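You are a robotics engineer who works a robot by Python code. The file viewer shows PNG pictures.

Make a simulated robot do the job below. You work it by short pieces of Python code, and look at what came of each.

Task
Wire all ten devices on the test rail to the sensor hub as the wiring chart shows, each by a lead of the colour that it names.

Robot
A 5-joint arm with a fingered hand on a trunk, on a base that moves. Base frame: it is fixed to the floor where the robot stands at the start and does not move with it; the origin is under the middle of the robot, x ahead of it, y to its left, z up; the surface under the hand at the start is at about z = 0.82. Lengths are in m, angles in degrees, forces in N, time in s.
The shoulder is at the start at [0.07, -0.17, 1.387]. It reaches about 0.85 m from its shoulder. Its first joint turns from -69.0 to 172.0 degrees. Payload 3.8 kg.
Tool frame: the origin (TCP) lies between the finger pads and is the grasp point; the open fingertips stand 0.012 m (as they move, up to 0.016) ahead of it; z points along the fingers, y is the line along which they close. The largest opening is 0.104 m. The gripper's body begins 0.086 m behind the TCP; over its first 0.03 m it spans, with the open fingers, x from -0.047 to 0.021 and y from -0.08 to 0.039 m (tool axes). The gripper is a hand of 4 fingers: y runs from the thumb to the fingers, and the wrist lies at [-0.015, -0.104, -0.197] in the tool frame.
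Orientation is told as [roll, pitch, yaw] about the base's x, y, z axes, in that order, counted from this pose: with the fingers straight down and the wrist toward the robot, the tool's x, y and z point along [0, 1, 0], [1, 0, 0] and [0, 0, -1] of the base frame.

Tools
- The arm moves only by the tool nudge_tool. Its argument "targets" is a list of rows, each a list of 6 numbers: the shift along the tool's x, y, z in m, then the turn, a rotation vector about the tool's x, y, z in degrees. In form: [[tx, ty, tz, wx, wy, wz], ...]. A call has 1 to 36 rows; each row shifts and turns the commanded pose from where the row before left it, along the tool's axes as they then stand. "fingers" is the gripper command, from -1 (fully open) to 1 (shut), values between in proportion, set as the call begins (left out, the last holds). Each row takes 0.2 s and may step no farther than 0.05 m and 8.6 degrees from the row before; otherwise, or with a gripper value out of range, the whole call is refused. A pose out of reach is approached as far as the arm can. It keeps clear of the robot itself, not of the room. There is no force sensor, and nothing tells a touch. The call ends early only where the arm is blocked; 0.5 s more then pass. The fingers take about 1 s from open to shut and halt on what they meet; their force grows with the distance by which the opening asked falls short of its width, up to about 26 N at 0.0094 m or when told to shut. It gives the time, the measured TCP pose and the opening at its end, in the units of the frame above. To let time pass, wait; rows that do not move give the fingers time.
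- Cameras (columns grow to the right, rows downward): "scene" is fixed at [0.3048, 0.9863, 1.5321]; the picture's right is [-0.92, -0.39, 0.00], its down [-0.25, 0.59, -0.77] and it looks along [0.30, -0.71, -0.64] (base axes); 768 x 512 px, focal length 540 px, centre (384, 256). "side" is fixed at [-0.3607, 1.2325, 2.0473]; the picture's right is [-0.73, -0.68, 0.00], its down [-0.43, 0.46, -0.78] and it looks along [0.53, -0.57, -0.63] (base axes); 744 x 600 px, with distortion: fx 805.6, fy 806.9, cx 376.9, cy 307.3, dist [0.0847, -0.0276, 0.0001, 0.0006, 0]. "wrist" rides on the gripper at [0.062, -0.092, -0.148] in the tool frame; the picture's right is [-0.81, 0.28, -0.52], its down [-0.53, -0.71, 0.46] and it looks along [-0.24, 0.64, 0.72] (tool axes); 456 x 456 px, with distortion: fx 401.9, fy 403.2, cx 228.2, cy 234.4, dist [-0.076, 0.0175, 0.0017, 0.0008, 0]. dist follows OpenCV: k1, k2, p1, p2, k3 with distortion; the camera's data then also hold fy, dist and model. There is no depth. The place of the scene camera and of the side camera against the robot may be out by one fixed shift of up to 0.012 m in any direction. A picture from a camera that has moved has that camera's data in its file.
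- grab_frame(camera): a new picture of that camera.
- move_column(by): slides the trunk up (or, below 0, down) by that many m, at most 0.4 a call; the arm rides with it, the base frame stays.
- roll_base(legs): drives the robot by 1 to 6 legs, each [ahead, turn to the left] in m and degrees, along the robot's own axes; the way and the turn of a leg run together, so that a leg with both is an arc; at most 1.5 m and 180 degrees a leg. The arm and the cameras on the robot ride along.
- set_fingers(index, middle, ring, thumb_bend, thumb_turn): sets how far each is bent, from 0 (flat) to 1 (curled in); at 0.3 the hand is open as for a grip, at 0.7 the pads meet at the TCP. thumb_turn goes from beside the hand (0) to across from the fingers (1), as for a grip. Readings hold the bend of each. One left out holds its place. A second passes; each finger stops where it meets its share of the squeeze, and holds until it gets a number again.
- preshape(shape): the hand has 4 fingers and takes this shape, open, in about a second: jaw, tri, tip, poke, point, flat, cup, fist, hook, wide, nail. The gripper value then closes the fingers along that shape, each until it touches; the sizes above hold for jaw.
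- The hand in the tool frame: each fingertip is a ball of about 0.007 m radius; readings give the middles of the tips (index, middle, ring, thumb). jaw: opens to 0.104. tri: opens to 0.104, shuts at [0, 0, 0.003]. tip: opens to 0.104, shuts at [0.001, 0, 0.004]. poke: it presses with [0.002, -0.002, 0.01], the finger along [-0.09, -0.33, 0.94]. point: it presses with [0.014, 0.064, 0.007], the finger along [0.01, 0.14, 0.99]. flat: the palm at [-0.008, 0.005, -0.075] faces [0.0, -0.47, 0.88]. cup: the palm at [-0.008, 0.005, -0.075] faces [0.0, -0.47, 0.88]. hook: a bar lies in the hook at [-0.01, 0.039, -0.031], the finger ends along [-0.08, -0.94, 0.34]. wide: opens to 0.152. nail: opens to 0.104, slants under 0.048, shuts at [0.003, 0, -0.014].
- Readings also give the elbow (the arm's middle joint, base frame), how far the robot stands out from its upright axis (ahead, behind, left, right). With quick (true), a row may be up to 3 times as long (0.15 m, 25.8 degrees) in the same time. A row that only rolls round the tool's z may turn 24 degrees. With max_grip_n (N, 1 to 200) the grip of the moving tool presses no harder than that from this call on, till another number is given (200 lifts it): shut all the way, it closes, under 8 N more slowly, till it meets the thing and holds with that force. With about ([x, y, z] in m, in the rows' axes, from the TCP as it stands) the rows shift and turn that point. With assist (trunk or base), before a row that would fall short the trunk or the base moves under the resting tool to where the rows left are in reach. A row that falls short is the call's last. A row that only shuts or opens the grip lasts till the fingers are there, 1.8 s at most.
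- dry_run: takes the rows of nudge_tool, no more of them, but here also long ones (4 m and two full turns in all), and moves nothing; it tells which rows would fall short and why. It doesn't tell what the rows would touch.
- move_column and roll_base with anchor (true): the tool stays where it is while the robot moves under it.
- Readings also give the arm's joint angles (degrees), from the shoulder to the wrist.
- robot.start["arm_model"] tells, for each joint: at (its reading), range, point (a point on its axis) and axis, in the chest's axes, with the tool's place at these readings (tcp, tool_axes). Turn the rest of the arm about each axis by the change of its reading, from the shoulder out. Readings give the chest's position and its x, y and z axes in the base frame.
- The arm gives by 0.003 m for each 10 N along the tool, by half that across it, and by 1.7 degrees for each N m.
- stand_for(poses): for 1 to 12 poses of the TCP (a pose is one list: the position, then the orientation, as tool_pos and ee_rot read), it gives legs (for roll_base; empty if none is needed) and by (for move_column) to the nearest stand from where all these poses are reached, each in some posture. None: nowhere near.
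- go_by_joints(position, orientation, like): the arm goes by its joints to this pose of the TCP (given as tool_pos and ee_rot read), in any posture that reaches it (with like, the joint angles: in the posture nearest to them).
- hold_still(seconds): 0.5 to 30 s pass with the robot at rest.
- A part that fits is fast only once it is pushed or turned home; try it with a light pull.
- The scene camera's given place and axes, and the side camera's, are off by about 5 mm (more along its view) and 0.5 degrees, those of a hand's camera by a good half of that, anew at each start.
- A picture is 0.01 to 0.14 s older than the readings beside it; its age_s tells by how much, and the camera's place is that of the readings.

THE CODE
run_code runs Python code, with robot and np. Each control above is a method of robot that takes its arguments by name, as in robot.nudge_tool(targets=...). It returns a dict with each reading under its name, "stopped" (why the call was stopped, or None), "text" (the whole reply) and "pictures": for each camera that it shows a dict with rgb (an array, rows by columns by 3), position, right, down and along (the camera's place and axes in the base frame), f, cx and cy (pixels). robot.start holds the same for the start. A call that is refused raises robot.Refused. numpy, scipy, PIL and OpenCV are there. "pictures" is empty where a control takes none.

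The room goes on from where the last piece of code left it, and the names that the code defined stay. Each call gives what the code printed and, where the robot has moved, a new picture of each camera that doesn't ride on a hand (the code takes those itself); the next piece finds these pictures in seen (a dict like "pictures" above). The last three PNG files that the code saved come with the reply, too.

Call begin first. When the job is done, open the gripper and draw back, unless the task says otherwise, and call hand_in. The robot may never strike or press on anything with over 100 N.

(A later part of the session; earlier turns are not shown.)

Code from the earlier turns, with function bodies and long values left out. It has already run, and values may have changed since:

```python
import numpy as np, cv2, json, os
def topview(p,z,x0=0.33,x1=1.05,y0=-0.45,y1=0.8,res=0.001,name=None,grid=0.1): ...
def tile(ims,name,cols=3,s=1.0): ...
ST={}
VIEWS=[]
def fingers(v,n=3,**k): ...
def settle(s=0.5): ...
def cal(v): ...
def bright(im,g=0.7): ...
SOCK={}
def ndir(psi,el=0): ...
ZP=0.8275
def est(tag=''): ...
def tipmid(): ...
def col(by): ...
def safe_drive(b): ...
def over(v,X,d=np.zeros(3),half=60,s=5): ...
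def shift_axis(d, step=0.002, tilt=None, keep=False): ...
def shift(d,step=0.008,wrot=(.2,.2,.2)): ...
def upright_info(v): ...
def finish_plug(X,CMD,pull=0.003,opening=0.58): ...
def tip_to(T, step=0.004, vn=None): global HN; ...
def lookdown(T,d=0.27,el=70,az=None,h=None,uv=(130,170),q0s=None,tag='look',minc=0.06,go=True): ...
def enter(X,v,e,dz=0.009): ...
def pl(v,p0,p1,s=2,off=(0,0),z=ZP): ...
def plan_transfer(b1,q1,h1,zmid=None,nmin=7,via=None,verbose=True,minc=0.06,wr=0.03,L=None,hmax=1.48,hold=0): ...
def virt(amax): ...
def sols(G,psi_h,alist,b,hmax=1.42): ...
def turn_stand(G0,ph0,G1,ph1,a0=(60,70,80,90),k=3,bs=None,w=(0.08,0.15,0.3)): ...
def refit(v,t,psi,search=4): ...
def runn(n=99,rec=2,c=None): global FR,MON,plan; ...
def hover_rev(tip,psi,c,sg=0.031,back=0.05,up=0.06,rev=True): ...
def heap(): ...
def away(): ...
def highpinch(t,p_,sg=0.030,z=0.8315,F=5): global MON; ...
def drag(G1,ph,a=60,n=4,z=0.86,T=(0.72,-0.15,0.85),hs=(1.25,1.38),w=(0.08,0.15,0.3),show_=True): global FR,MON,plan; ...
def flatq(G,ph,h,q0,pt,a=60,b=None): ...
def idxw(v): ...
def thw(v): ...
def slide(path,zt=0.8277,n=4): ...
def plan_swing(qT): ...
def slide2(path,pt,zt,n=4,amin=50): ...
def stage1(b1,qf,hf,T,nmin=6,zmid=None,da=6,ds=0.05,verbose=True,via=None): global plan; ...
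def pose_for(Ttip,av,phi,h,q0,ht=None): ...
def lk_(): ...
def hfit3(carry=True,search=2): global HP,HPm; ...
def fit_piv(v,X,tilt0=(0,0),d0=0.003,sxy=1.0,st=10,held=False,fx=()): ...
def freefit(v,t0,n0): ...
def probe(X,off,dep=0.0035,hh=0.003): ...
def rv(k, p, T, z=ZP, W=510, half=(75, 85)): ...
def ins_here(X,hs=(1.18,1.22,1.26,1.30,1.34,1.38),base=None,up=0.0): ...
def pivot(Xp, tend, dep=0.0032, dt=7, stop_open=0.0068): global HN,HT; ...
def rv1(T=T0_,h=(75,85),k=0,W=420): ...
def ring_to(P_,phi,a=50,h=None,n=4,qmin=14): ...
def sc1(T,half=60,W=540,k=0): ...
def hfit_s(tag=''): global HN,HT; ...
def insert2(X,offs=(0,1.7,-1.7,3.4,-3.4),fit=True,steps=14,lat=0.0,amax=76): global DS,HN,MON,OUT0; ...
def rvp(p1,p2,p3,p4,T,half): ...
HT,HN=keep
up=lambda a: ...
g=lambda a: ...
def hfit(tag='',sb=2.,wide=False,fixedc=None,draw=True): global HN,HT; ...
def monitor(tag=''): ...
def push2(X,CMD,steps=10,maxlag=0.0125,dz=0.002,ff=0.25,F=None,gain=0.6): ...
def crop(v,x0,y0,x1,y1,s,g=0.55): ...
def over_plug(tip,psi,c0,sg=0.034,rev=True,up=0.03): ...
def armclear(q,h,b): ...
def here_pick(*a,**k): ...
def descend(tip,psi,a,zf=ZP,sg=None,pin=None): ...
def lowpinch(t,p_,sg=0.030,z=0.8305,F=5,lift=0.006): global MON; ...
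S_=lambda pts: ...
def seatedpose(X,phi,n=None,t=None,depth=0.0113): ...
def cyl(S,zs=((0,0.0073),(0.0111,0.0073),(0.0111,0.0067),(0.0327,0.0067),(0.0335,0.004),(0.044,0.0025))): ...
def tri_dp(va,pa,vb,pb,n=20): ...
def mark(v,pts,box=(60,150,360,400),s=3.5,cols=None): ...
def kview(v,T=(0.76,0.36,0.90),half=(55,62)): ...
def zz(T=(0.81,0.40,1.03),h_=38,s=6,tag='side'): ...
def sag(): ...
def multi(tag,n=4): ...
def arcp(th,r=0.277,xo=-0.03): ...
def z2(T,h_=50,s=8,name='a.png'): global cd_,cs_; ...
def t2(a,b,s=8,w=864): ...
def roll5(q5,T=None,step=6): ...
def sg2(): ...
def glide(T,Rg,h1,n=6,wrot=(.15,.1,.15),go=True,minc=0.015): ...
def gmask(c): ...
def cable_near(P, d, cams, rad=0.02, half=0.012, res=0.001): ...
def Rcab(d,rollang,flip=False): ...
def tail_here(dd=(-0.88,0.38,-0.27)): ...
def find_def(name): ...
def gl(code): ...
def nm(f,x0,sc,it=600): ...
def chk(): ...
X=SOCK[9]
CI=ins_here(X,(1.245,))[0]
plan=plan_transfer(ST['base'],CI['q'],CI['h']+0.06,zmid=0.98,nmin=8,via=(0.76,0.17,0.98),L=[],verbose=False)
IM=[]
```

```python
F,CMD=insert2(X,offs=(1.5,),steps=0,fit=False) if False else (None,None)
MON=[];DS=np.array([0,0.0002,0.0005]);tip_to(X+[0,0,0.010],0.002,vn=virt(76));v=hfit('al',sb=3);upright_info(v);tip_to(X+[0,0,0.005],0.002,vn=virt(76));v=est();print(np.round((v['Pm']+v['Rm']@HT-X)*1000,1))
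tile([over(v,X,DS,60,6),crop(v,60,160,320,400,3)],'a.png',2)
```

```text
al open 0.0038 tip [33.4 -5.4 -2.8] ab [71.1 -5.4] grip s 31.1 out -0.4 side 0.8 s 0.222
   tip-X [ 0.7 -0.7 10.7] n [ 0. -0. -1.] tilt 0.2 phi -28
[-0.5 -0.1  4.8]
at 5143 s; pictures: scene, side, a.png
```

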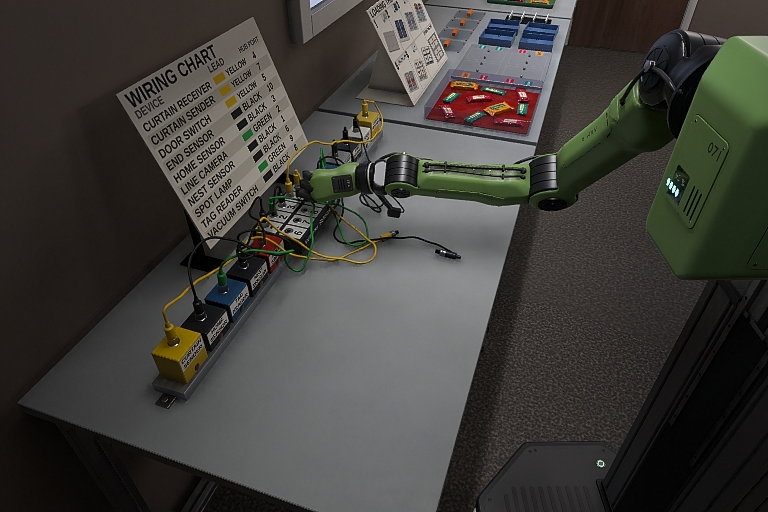

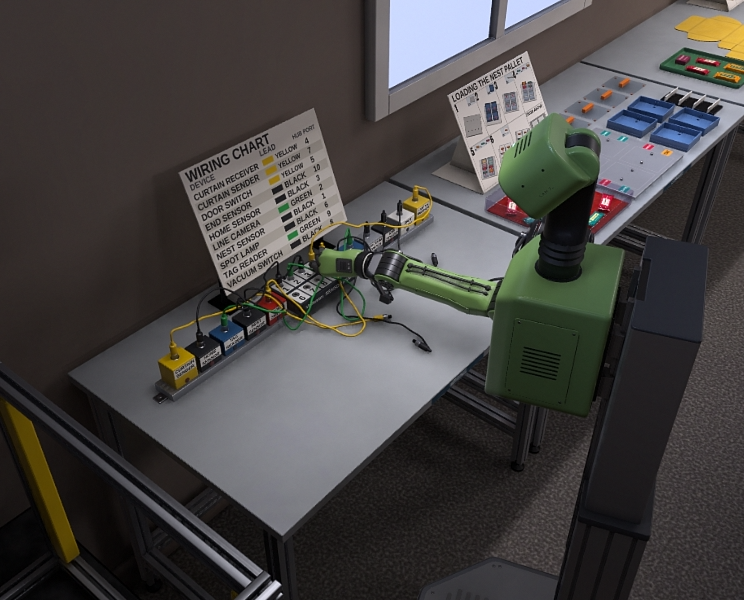

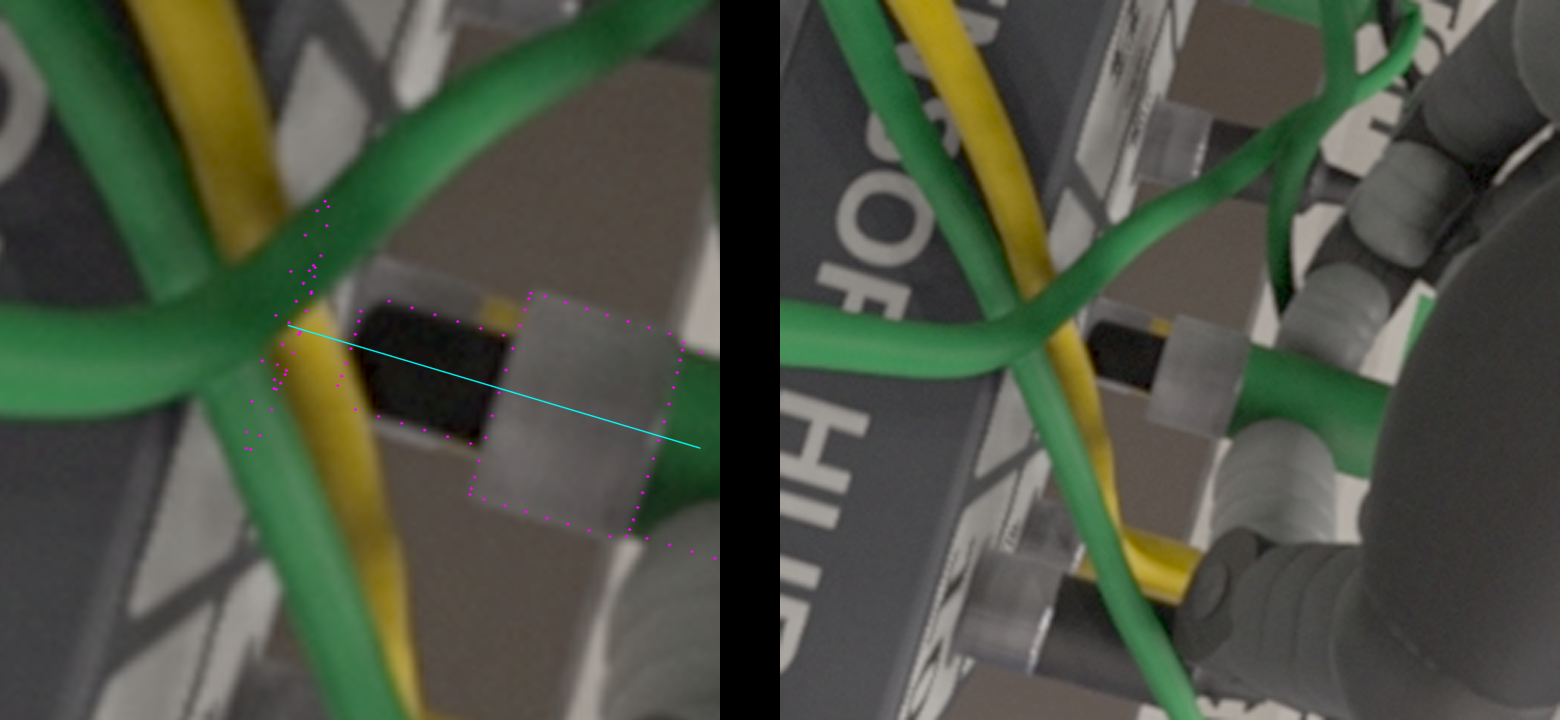

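```python
v=est();u=X-v['position'];u[2]=0;u/=np.linalg.norm(u);m_=tipmid();d_=HT-m_;o_=np.cross(HN,[0,1,0]);OUT0=float((d_-(d_@HN)*HN)@o_/np.linalg.norm(o_))
def probe(off,lat=0.0):
    w_=np.array([-u[1],u[0],0]);T_=X+DS+off/1000*u+lat/1000*w_+[0,0,0.003];v=est();e=T_-(v['Pm']+v['Rm']@HT)
    if np.linalg.norm(e)>0.0015: shift_axis(e,0.002);settle();v=est();e=T_-(v['Pm']+v['Rm']@HT)
    F,CMD=enter(X,v,e,0.0075);v=cal(VIEWS[-1]);print('tip',np.round((v['Pm']+v['Rm']@HT-X)*1000,1),ST['r']['opening']);tile([over(v,X,DS,60,6),cv2.resize(F['im'],(720,720))],'a.png',2);return F,CMD
F,CMD=probe(1.3)
```

```text
in depth 1.7 [-0.6  1. ] s 30.7 sc 0.17 lag 1.4
tip [ 0.2 -0.  -2.6] 0.0033
at 5147 s; pictures: scene, side, a.png
```

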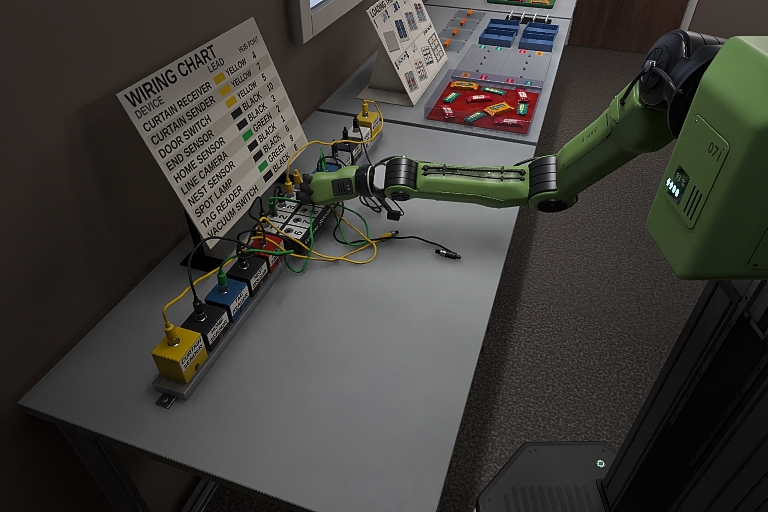

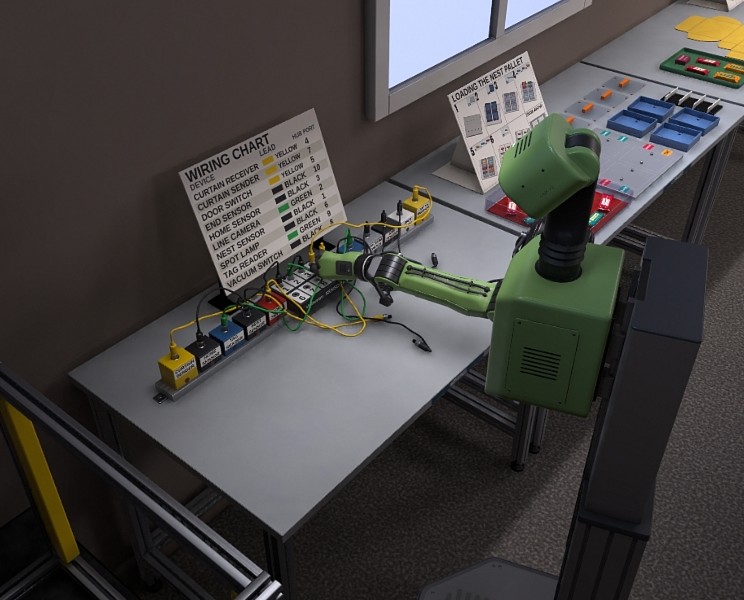

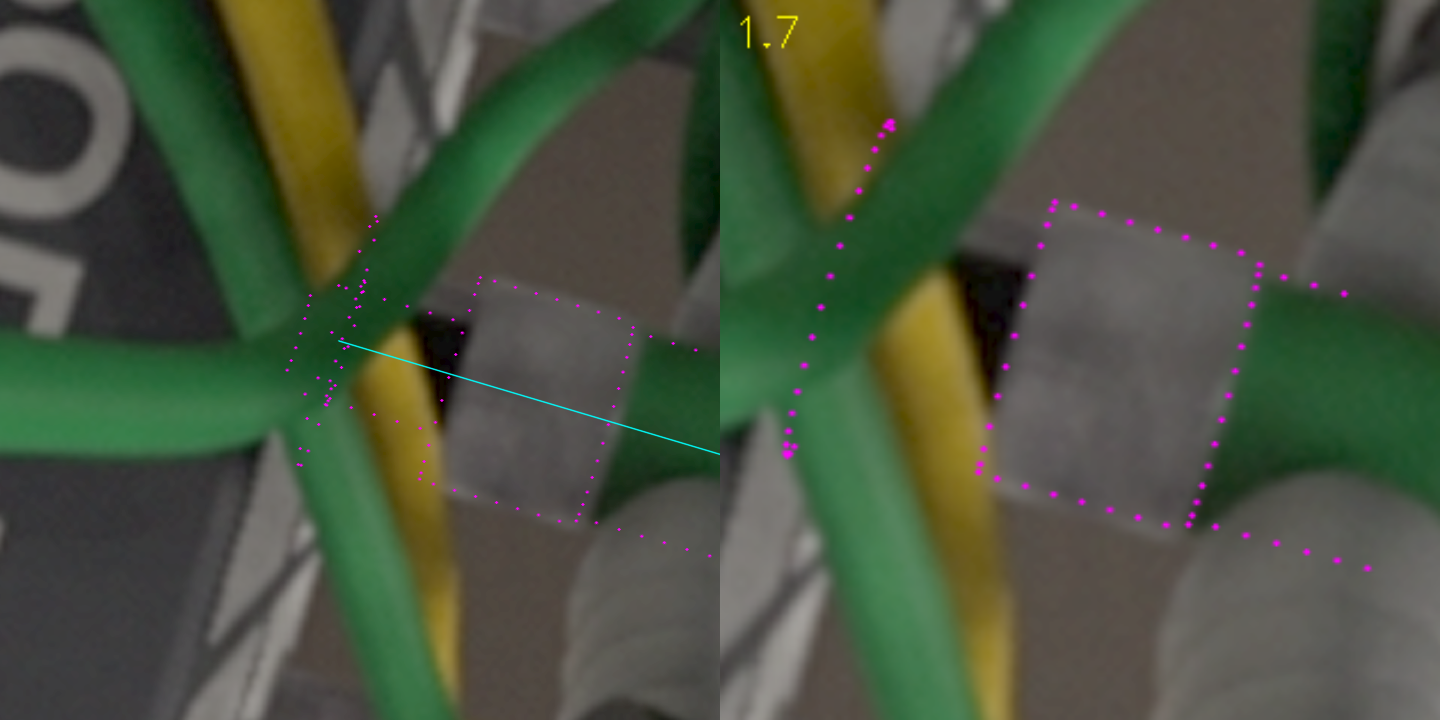

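```python
F,CMD=push2(X,CMD,1,F=F)
```

```text
push 0 model tip [ 0.7 -0.9 -4.4] | depth 4.0 tilt [ 0.7 -1. ] s 31.6 lag [ 0.5 -0.1  1.6] open 0.0032 sc 0.17
at 5148 s; pictures: scene, side, a.png
```

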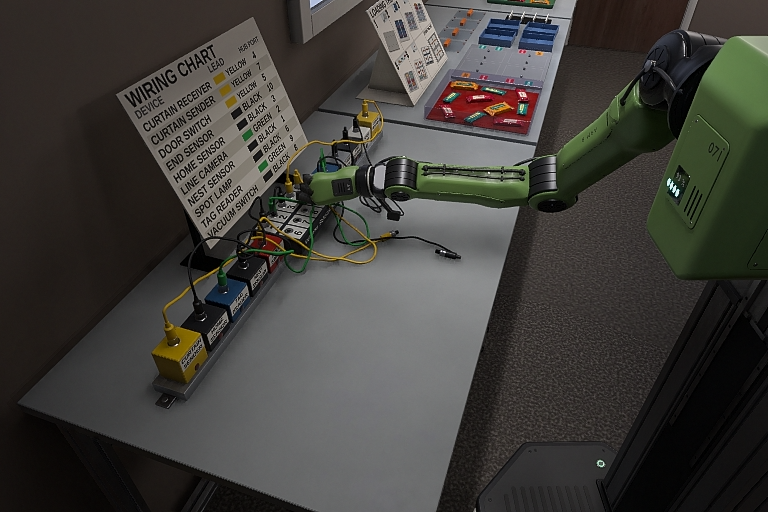

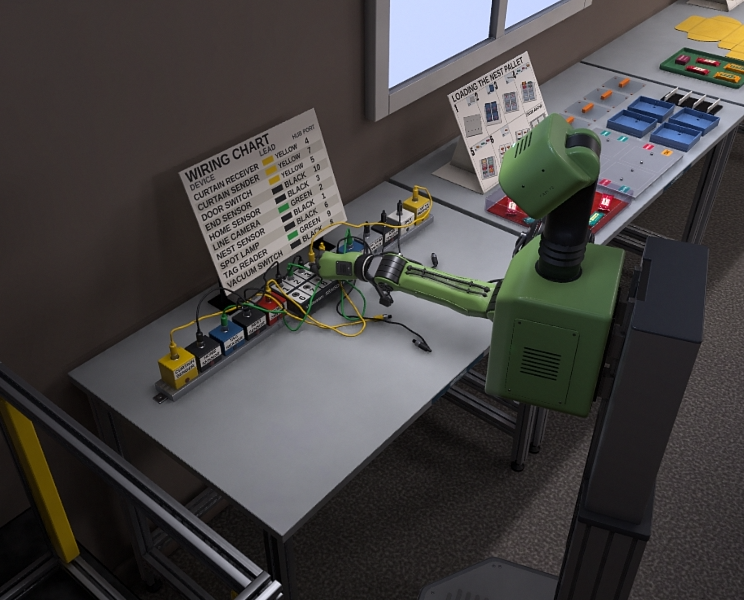

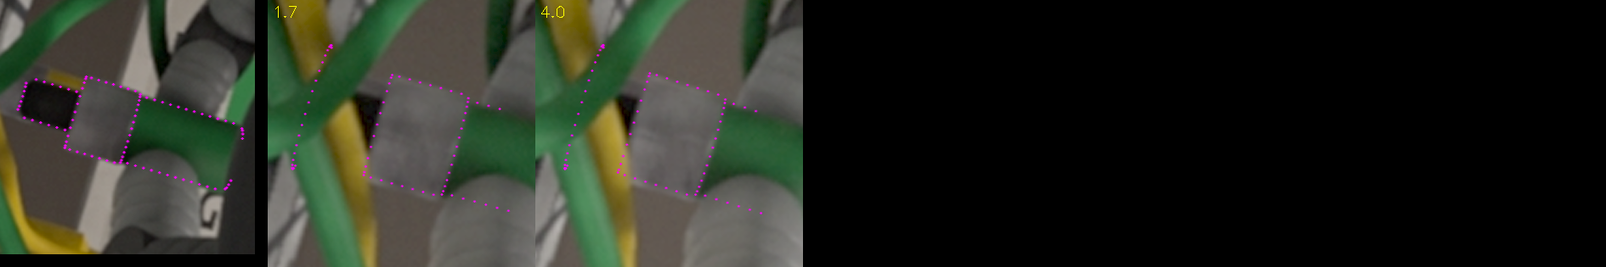

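```python
F,CMD=push2(X,CMD,10,F=F)
```

```text
push 0 model tip [ 1.1 -0.2 -5.8] | depth 5.4 tilt [ 1.7 -1. ] s 31.6 lag [1.4 0.7 2.2] open 0.0032 sc 0.18 
push 1 model tip [-0.2 -0.8 -6.3] | depth 5.6 tilt [-2.4 -1.1] s 30.6 lag [0.8 0.2 3.7] open 0.0032 sc 0.18 
push 2 model tip [ 0.  -0.1 -6.9] | depth 6.1 tilt [-2.5 -2.5] s 31.2 lag [0.5 1.1 5.1] open 0.0032 sc 0.17 
push 3 model tip [ 0.3  0.5 -8.6] | depth 8.1 tilt [1.1 1.6] s 31.5 lag [0.3 1.5 5.4] open 0.0032 sc 0.16 
push 4 model tip [-0.2  0.4 -9.1] | depth 7.2 tilt [1.7 2.7] s 30.4 lag [0.2 2.3 6.9] open 0.0032 sc 0.15 
push 5 model tip [ -1.  -1. -11.] | depth 10.9 tilt [-3.1 -0.9] s 32.0 lag [0.1 1.9 7.1] open 0.0032 sc 0.16 
push 6 model tip [ -0.2  -0.6 -12.5] | depth 11.5 tilt [ 1.8 -2.2] s 31.0 lag [0.5 2.5 7.6] open 0.0032 sc 0.15
at 5158 s; pictures: scene, side, a.png
```

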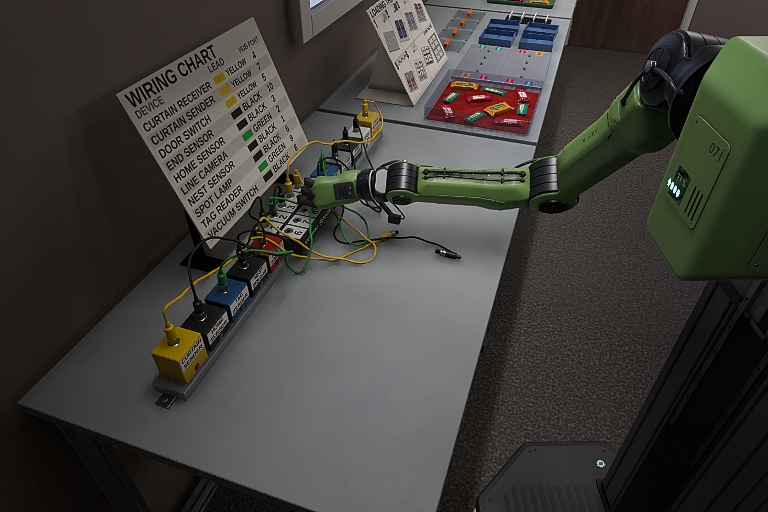

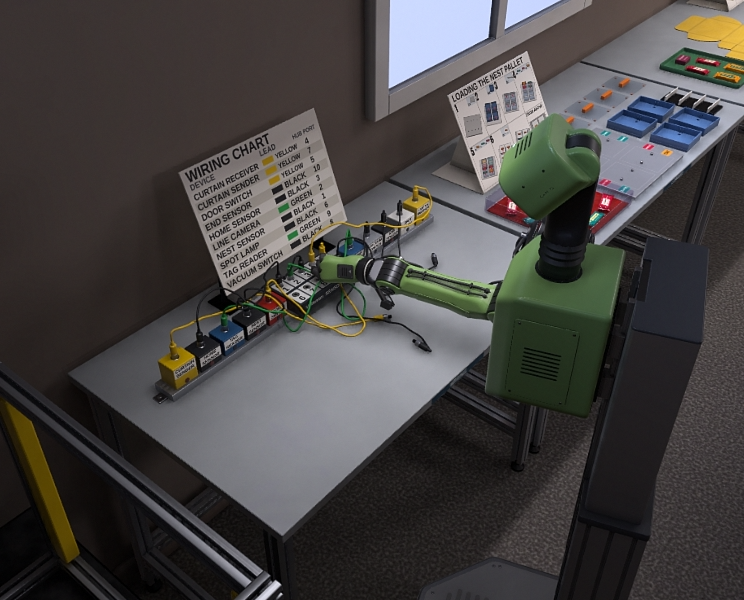

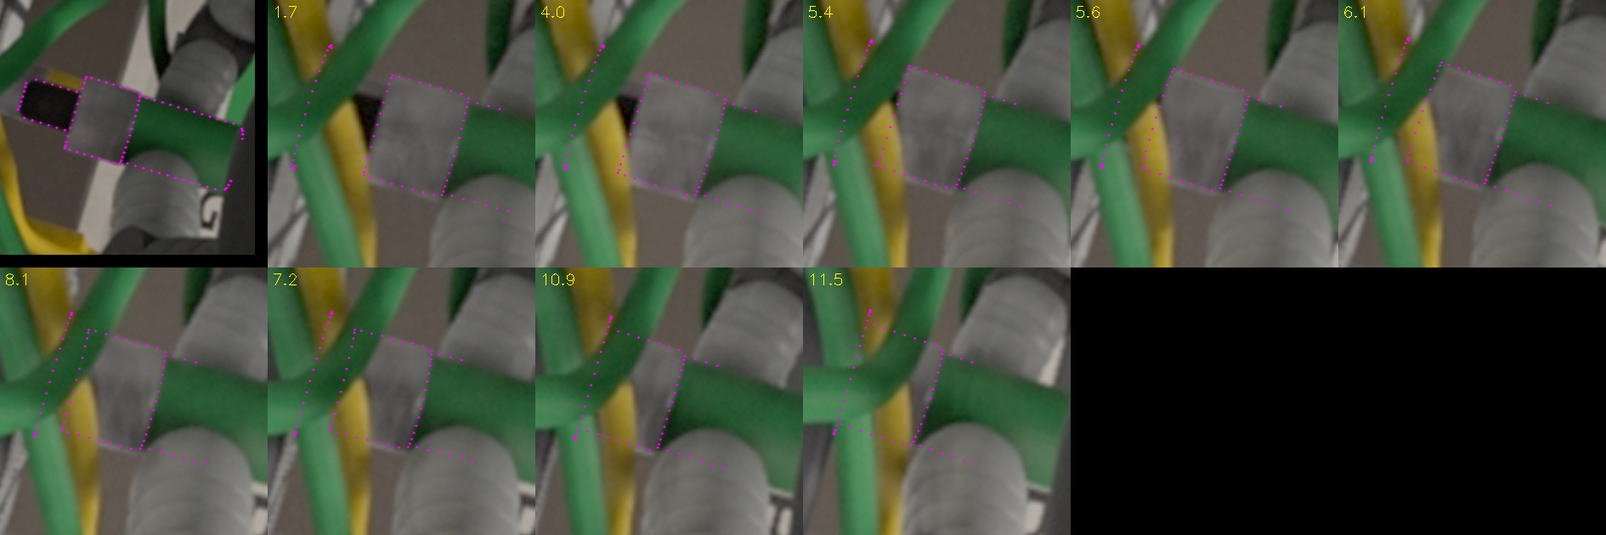

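```python
F,CMD=push2(X,CMD,1,dz=0.001); finish_plug(X,CMD,pull=0.002,opening=0.6)
```

```text
push 0 model tip [ -0.4  -0.6 -13.4] | depth 11.9 tilt [ 2.1 -0.6] s 31.1 lag [0.3 2.7 7.7] open 0.003 sc 0.15 
pull: depth 11.0 -> 12.5 lag [ 1.  -0.3 -0.3]
released depth 11.1 [-2.7  0.4] 0.0209
at 5166 s; pictures: scene, side, a.png
```

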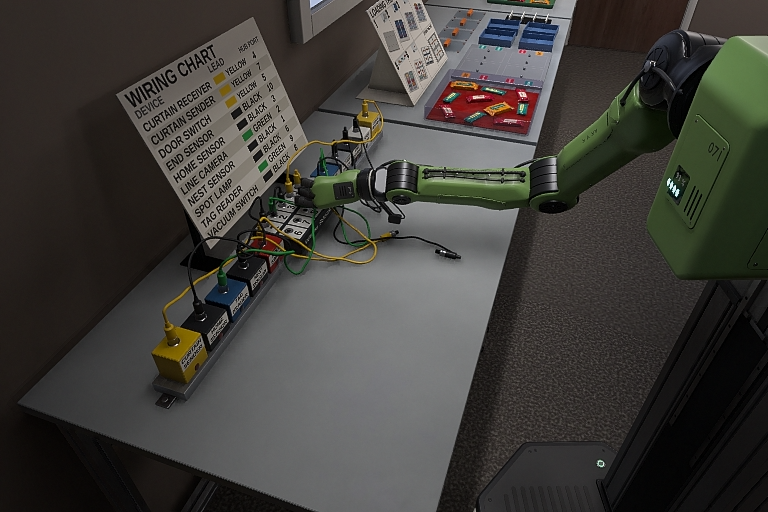

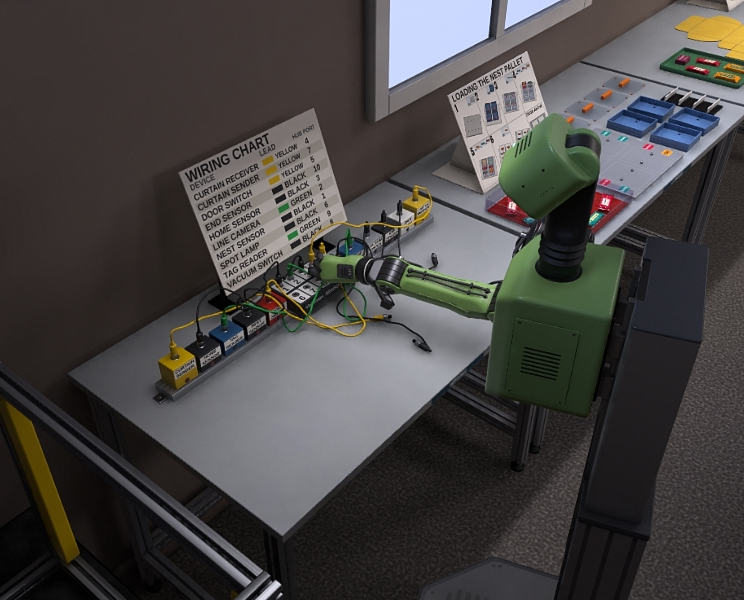

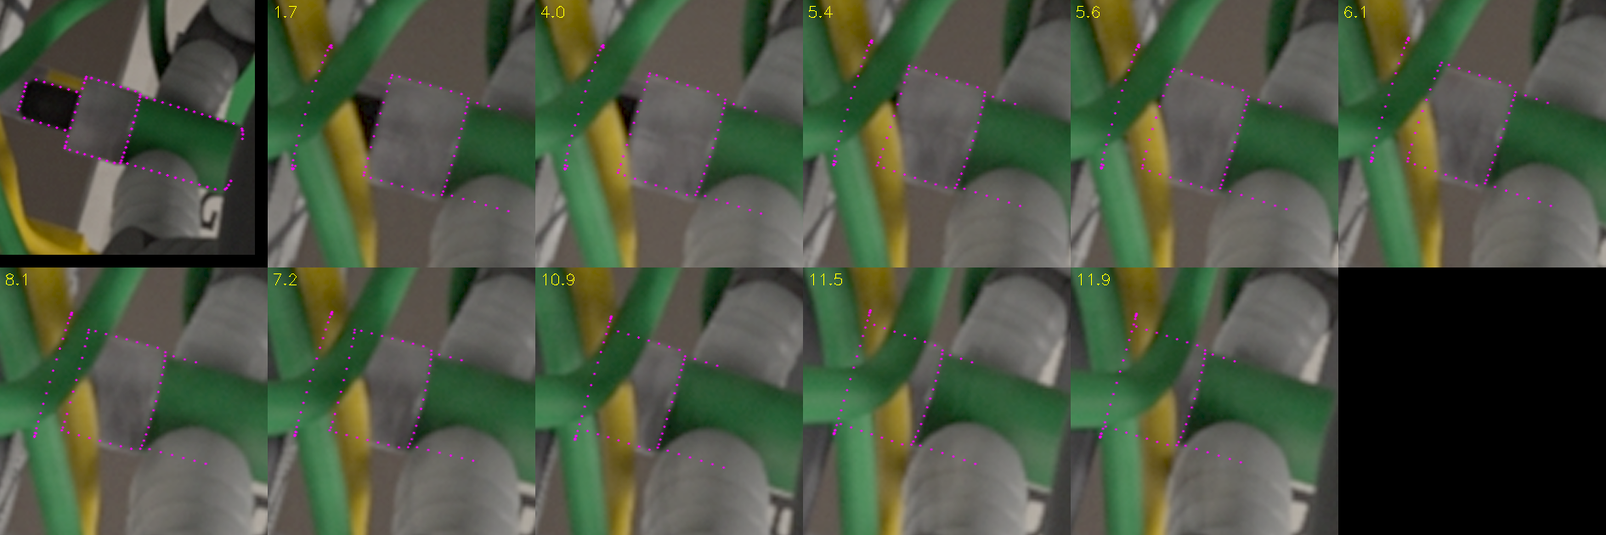

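```python
IM=[]
for d_ in ([-0.008,0.003,0.006],[-0.014,0.006,0.008],[-0.02,0.008,0.015]):
    shift(d_,0.004);settle();v=est();IM.append(crop(v,60,130,340,400,2))
tile(IM+[zz(X+[-0.02,0.02,0.03],45,6,'scene'),zz(X+[-0.02,0.02,0.03],45,6,'side')],'a.png',3)
```

```text
at 5172 s; pictures: scene, side, a.png
```

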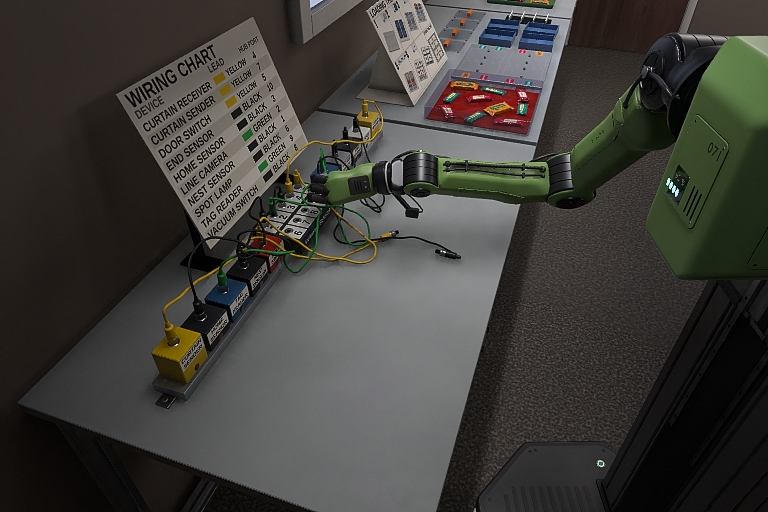

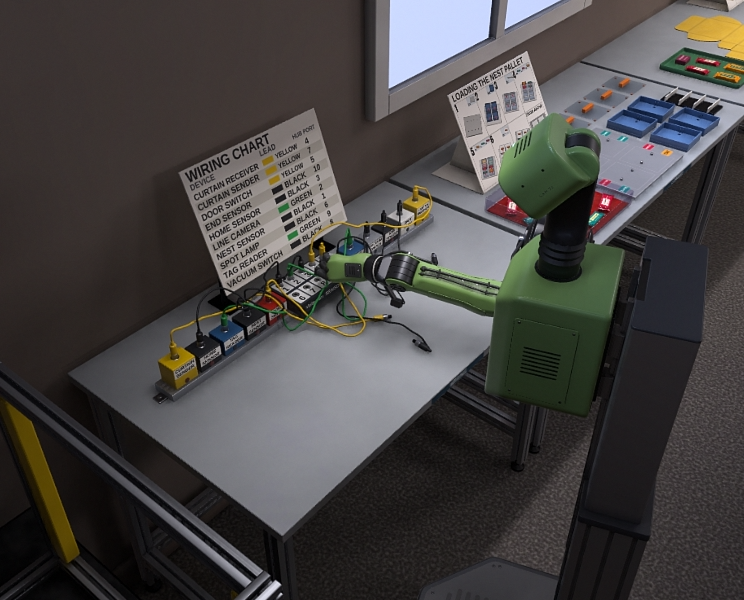

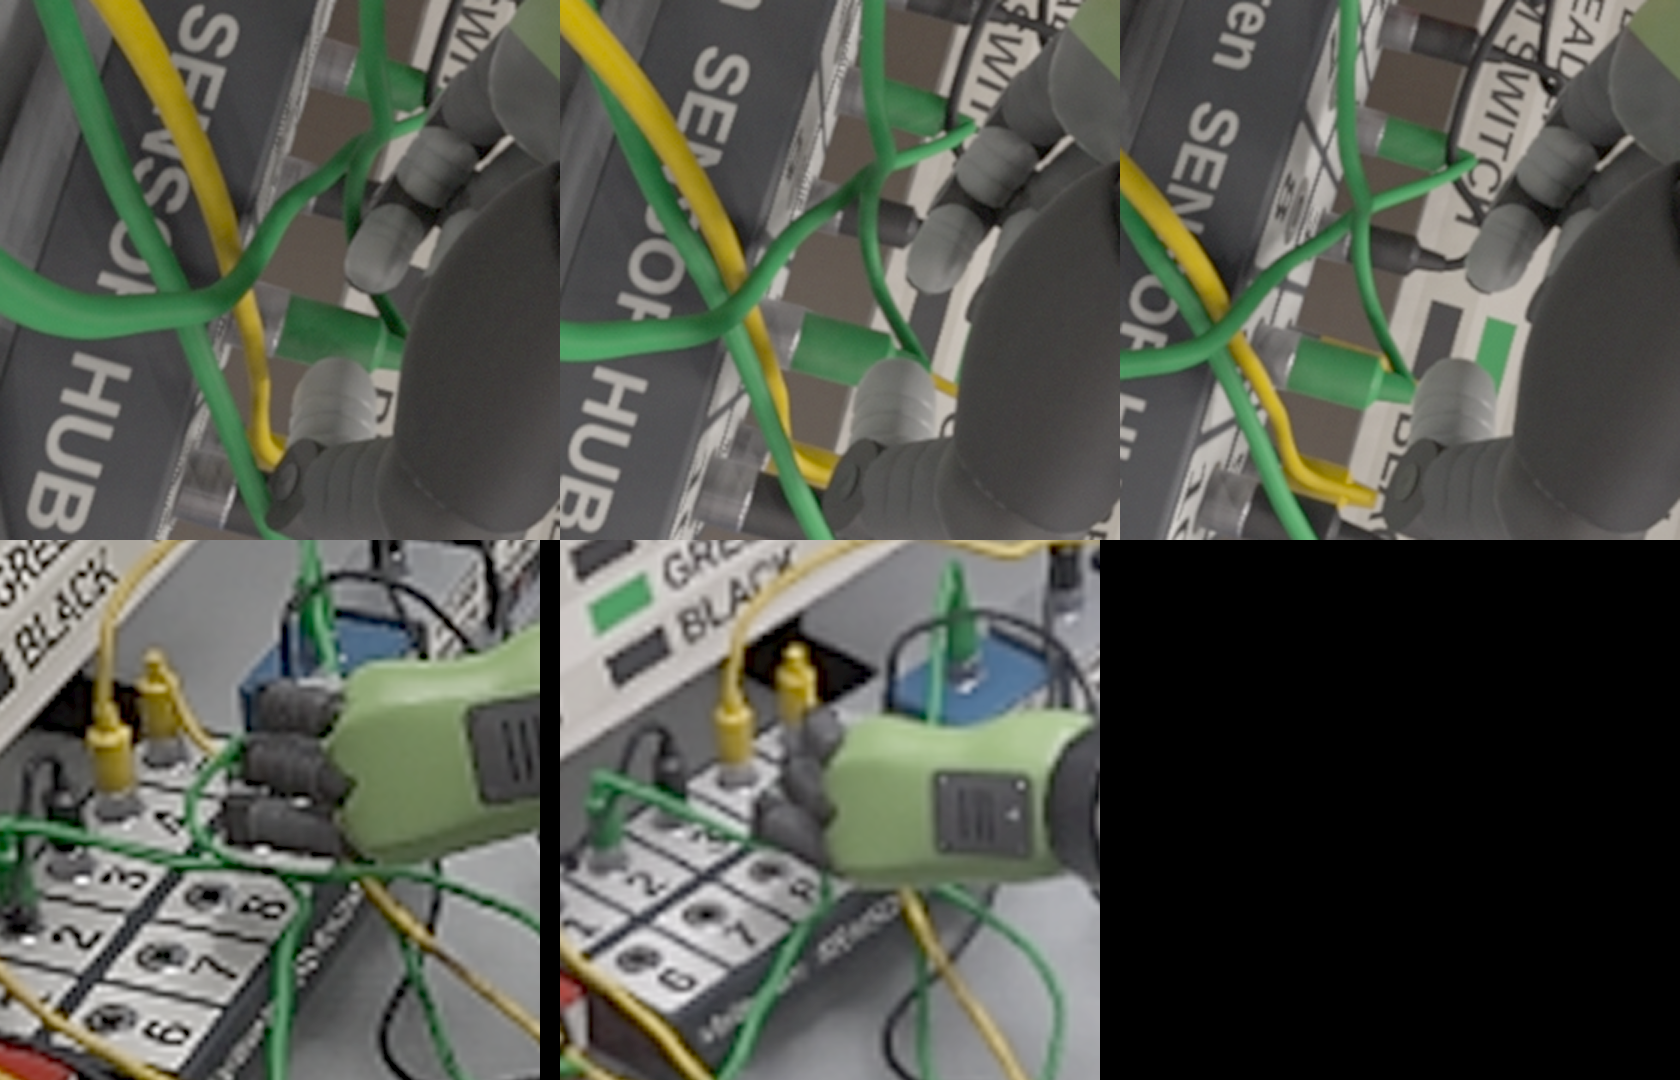

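```python
shift([-0.03,0.005,0.015],0.01);away();ims=[]
vh=lookdown(SOCK[8]+[-0.02,0.0,0.0],0.24,65,uv=(150,190)); tile([crop(vh,0,0,360,420,2.4)],'a.png',1)
vt=lookdown((0.64,0.15,0.83),0.36,80,uv=(160,200));tile([crop(vt,0,0,456,456,2.2)],'b.png',1)
```

```text
look cost 0.31 [ 44.  22.  58. -84. -42.] 1.33
look cost 0.11 [  40.   17.   56. -105.  -77.] 1.44
at 5187 s; pictures: scene, side, a.png, b.png
```

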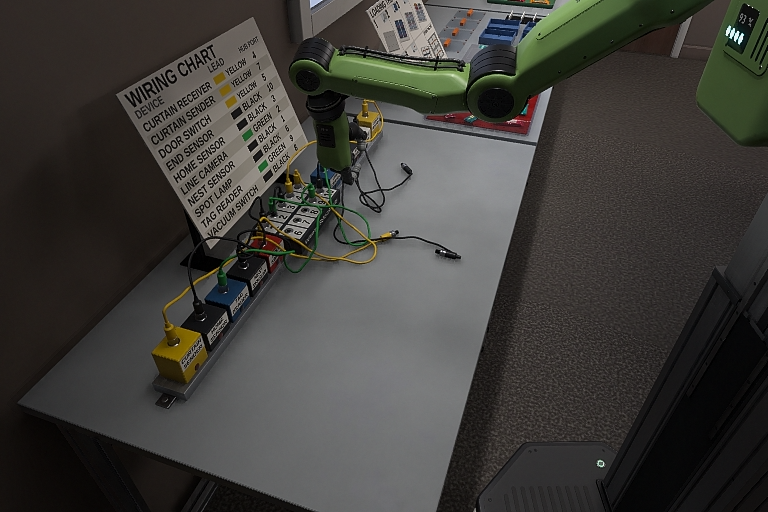

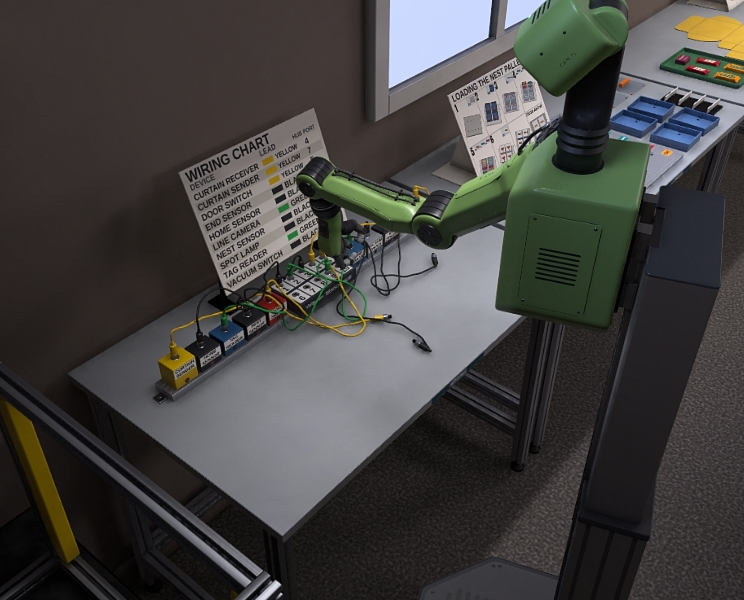

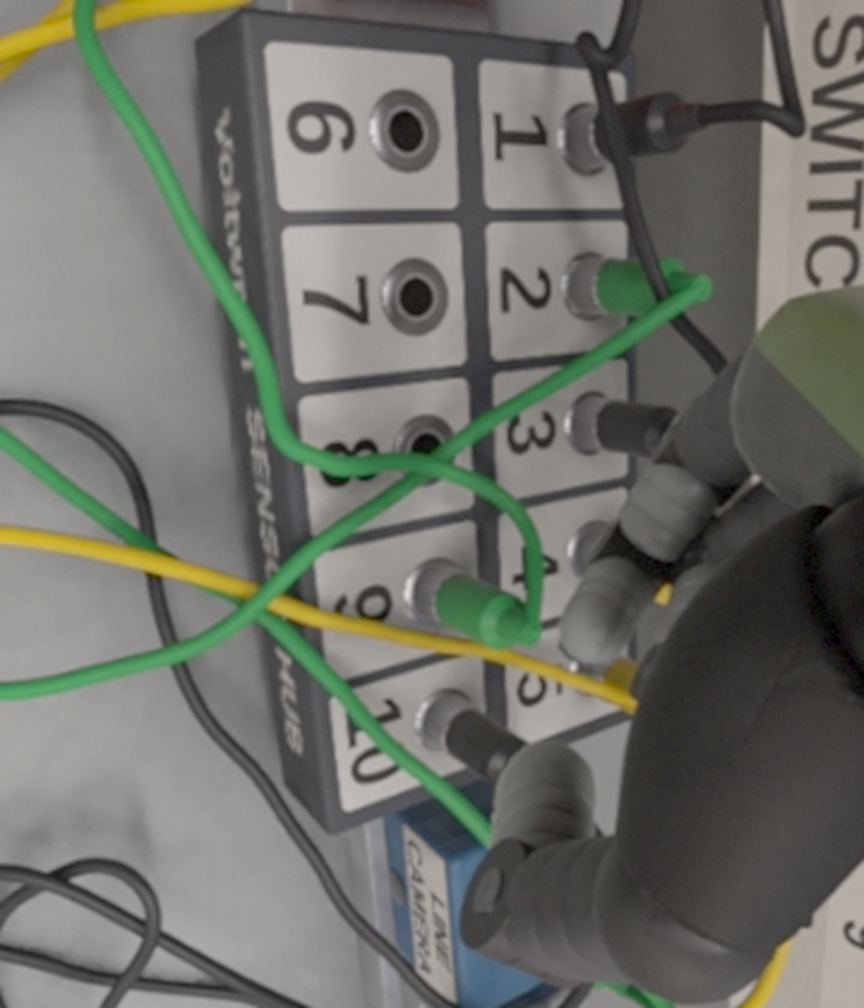

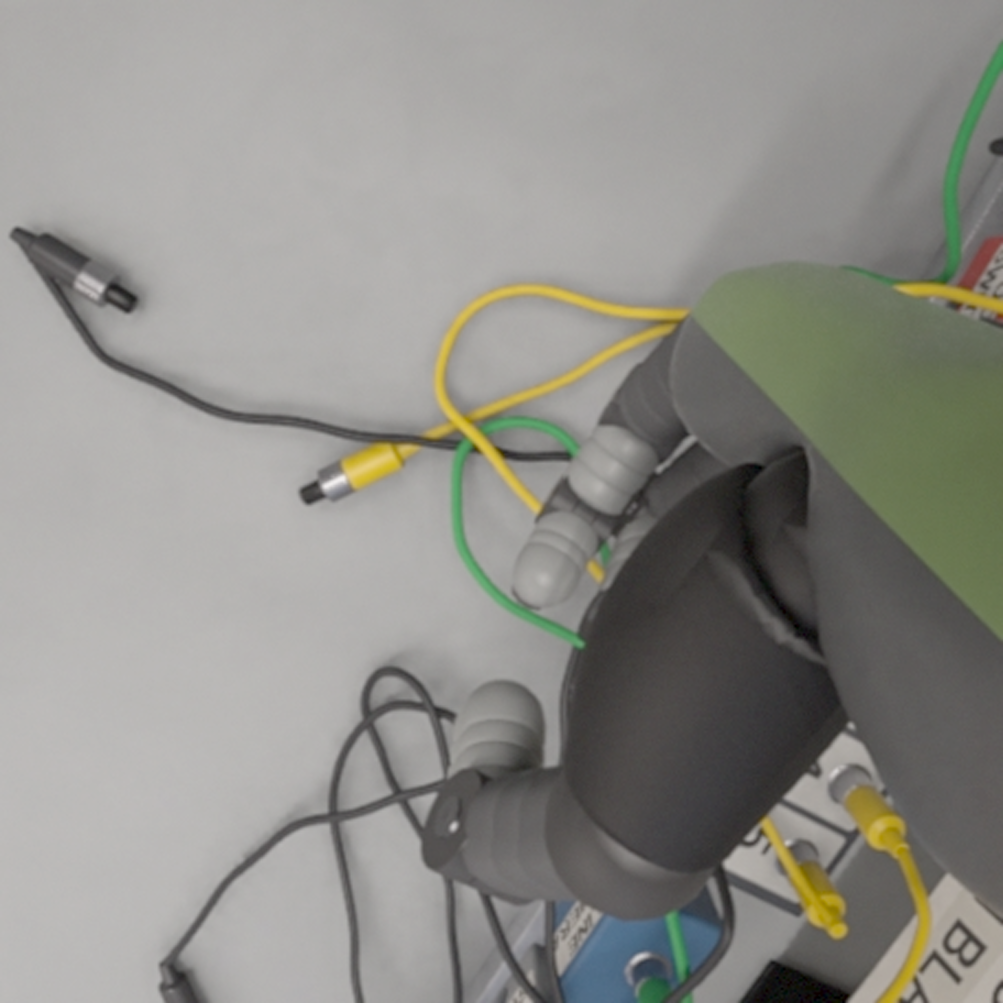

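```python
chk();t,ps=pl(vt,(135,302),(15,233),2.2);t,ps,s_=refit(vt,t,ps,5);print(t,ps,s_,ST['base'])
tile([topview(dict(vt,rgb=bright(vt['rgb'],0.7)),ZP,0.42,0.86,-0.10,0.36,0.0005)],'a.png',1)
boot=t-0.055*ndir(ps);G1_=boot+[-0.005,0.0,0]+0.03*ndir(110);G1_[2]=0.8285
ts=turn_stand(t-0.025*ndir(ps),ps,G1_,110,a0=(60,70,80,90),k=6)
```

```text
[0.5398 0.1478 0.8275] 0.6120197055691251 0.24154095931223035 [ 0.0698  0.3086 23.7147]
0.48 [-0.1133  0.2282 53.7147] 70 1.36 [ -4.  37.  77. -92. 146.] -> 1.33 [-46.  65.  89.  -6. 103.] er [ 0.  0. -0.] 0.0000
0.47 [-0.1133  0.2282 53.7147] 80 1.42 [  6.  33.  55. -84. 136.] -> 1.33 [-46.  66.  95. -20.  97.] er [-1.  0. -0.] 0.0000
0.34 [-0.2049  0.1879 53.7147] 80 1.3 [ 22.  39.  54. -95. 125.] -> 1.25 [-46.  83.  92. -18. 114.] er [-7. -0. -0.] 0.0004
0.30 [-0.0218  0.2684 53.7147] 70 1.38 [-21.  35.  92. -93. 156.] -> 1.4 [-48.  50.  86.  -3.  89.] er [ 3.  0. -0.] 0.0000
0.26 [-0.2049  0.1879 63.7147] 60 1.36 [  1.  43.  57. -78. 154.] -> 1.31 [-41.  65.  64.  18. 116.] er [-0.  0. -0.] 0.0000
0.22 [-0.2049  0.1879 53.7147] 90 1.29 [ 30.  39.  43. -98. 115.] -> 1.41 [-10.  39.  62. -17.  53.] er [-12.   2.  -1.] 0.0000
at 5187 s; pictures: a.png
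```

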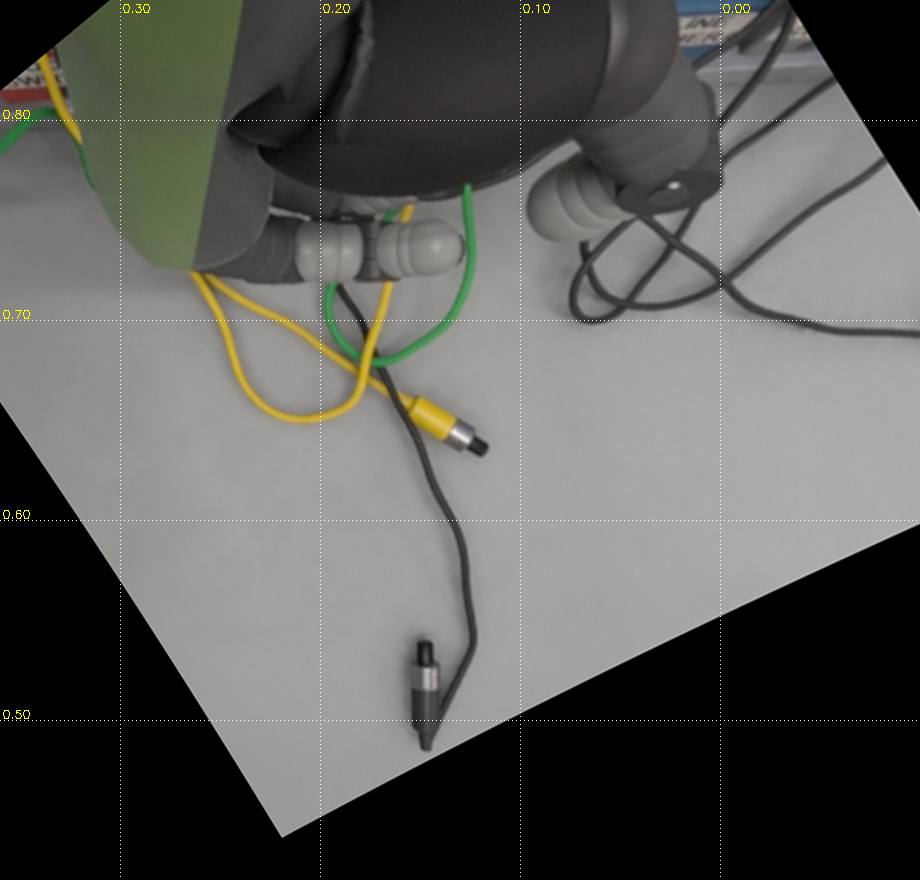

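```python
G1_=boot+0.034*ndir(130);G1_[2]=0.8285;ts=turn_stand(t-0.021*ndir(ps),ps,G1_,130,a0=(60,70,80),k=3)
_,c0,c1=ts[0];safe_drive(c0['base']);c0=sorted(sols(t-0.021*ndir(ps),ps,(c0['a'],),ST['base']),key=lambda c:-c['score'])[0];print(c0)
fingers(0.57,3);v,t1,p1=hover_rev(t,ps,c0,sg=0.021,rev=False)
```

```text
0.41 [-0.1133  0.2282 53.7147] 70 1.36 [ -4.  37.  76. -92. 146.] -> 1.31 [-51.  74.  85.  12.  97.] er [ 0.  0. -0.] 0.0000
0.40 [-0.1133  0.2282 53.7147] 80 1.42 [  7.  33.  54. -83. 136.] -> 1.32 [-51.  73.  91.  -2.  90.] er [-1.  0. -0.] 0.0000
0.27 [-0.2049  0.1879 53.7147] 80 1.29 [ 22.  39.  54. -96. 125.] -> 1.24 [-50.  89.  84.   5. 106.] er [-2.  0. -0.] 0.0000
{'score': 1.0, 'base': array([-0.113 ,  0.2281, 53.5438]), 'h': np.float64(1.3574375141370374), 'q': array([ -3.7348,  37.0425,  76.8602, -92.2991, 145.7119]), 'a': 70}
plug [0.5403 0.1484 0.8275] 0.22316482125847353 0.25013542998288973
at 5203 s; pictures: scene, side, a.png
```

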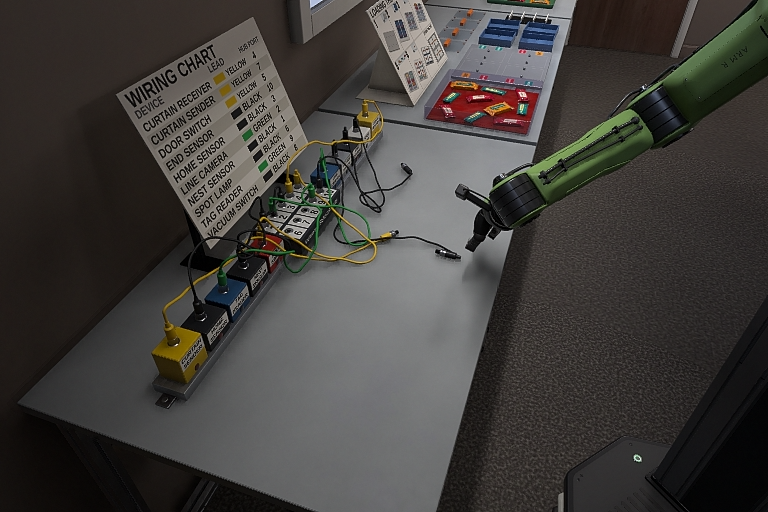

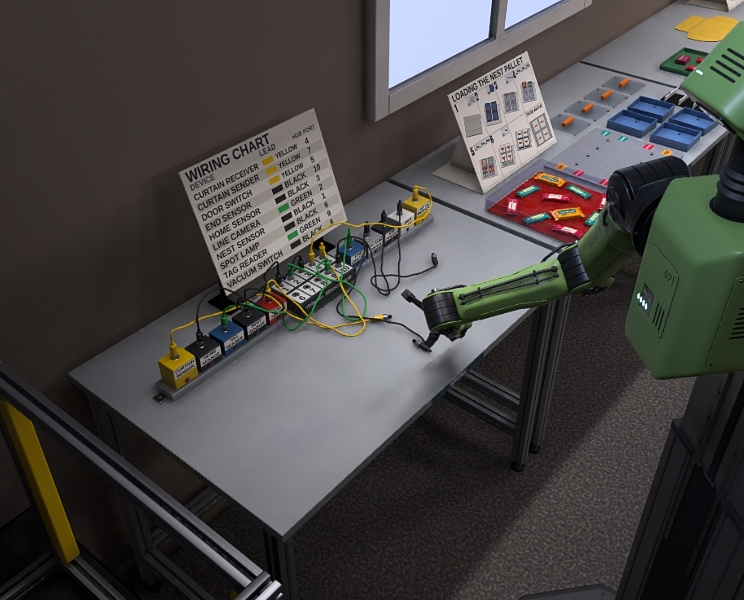

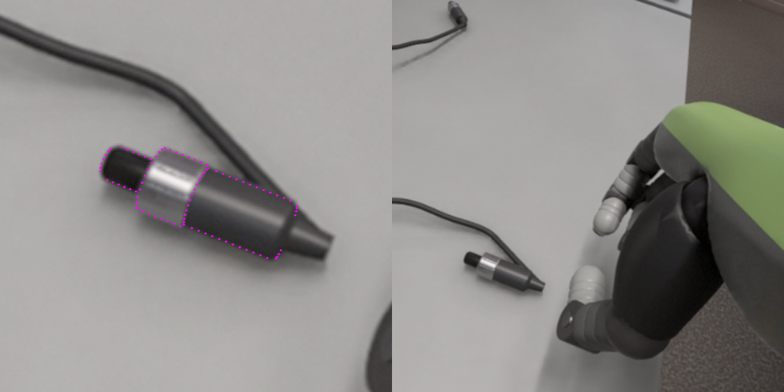

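```python
over_plug(t1,p1,c0,0.020,rev=False,up=0.025);v=highpinch(t1,p1,sg=0.020,z=0.8315)
```

```text
start [ -3.  37.  76. -92. 146.] 1.358 [-0.  -0.1  0. ]
tips z [np.float64(0.8304), np.float64(0.8321)] err [-0.6  0.6 -3.8]
open 0.009
open 0.0087
at 5214 s; pictures: scene, side, b.png
```

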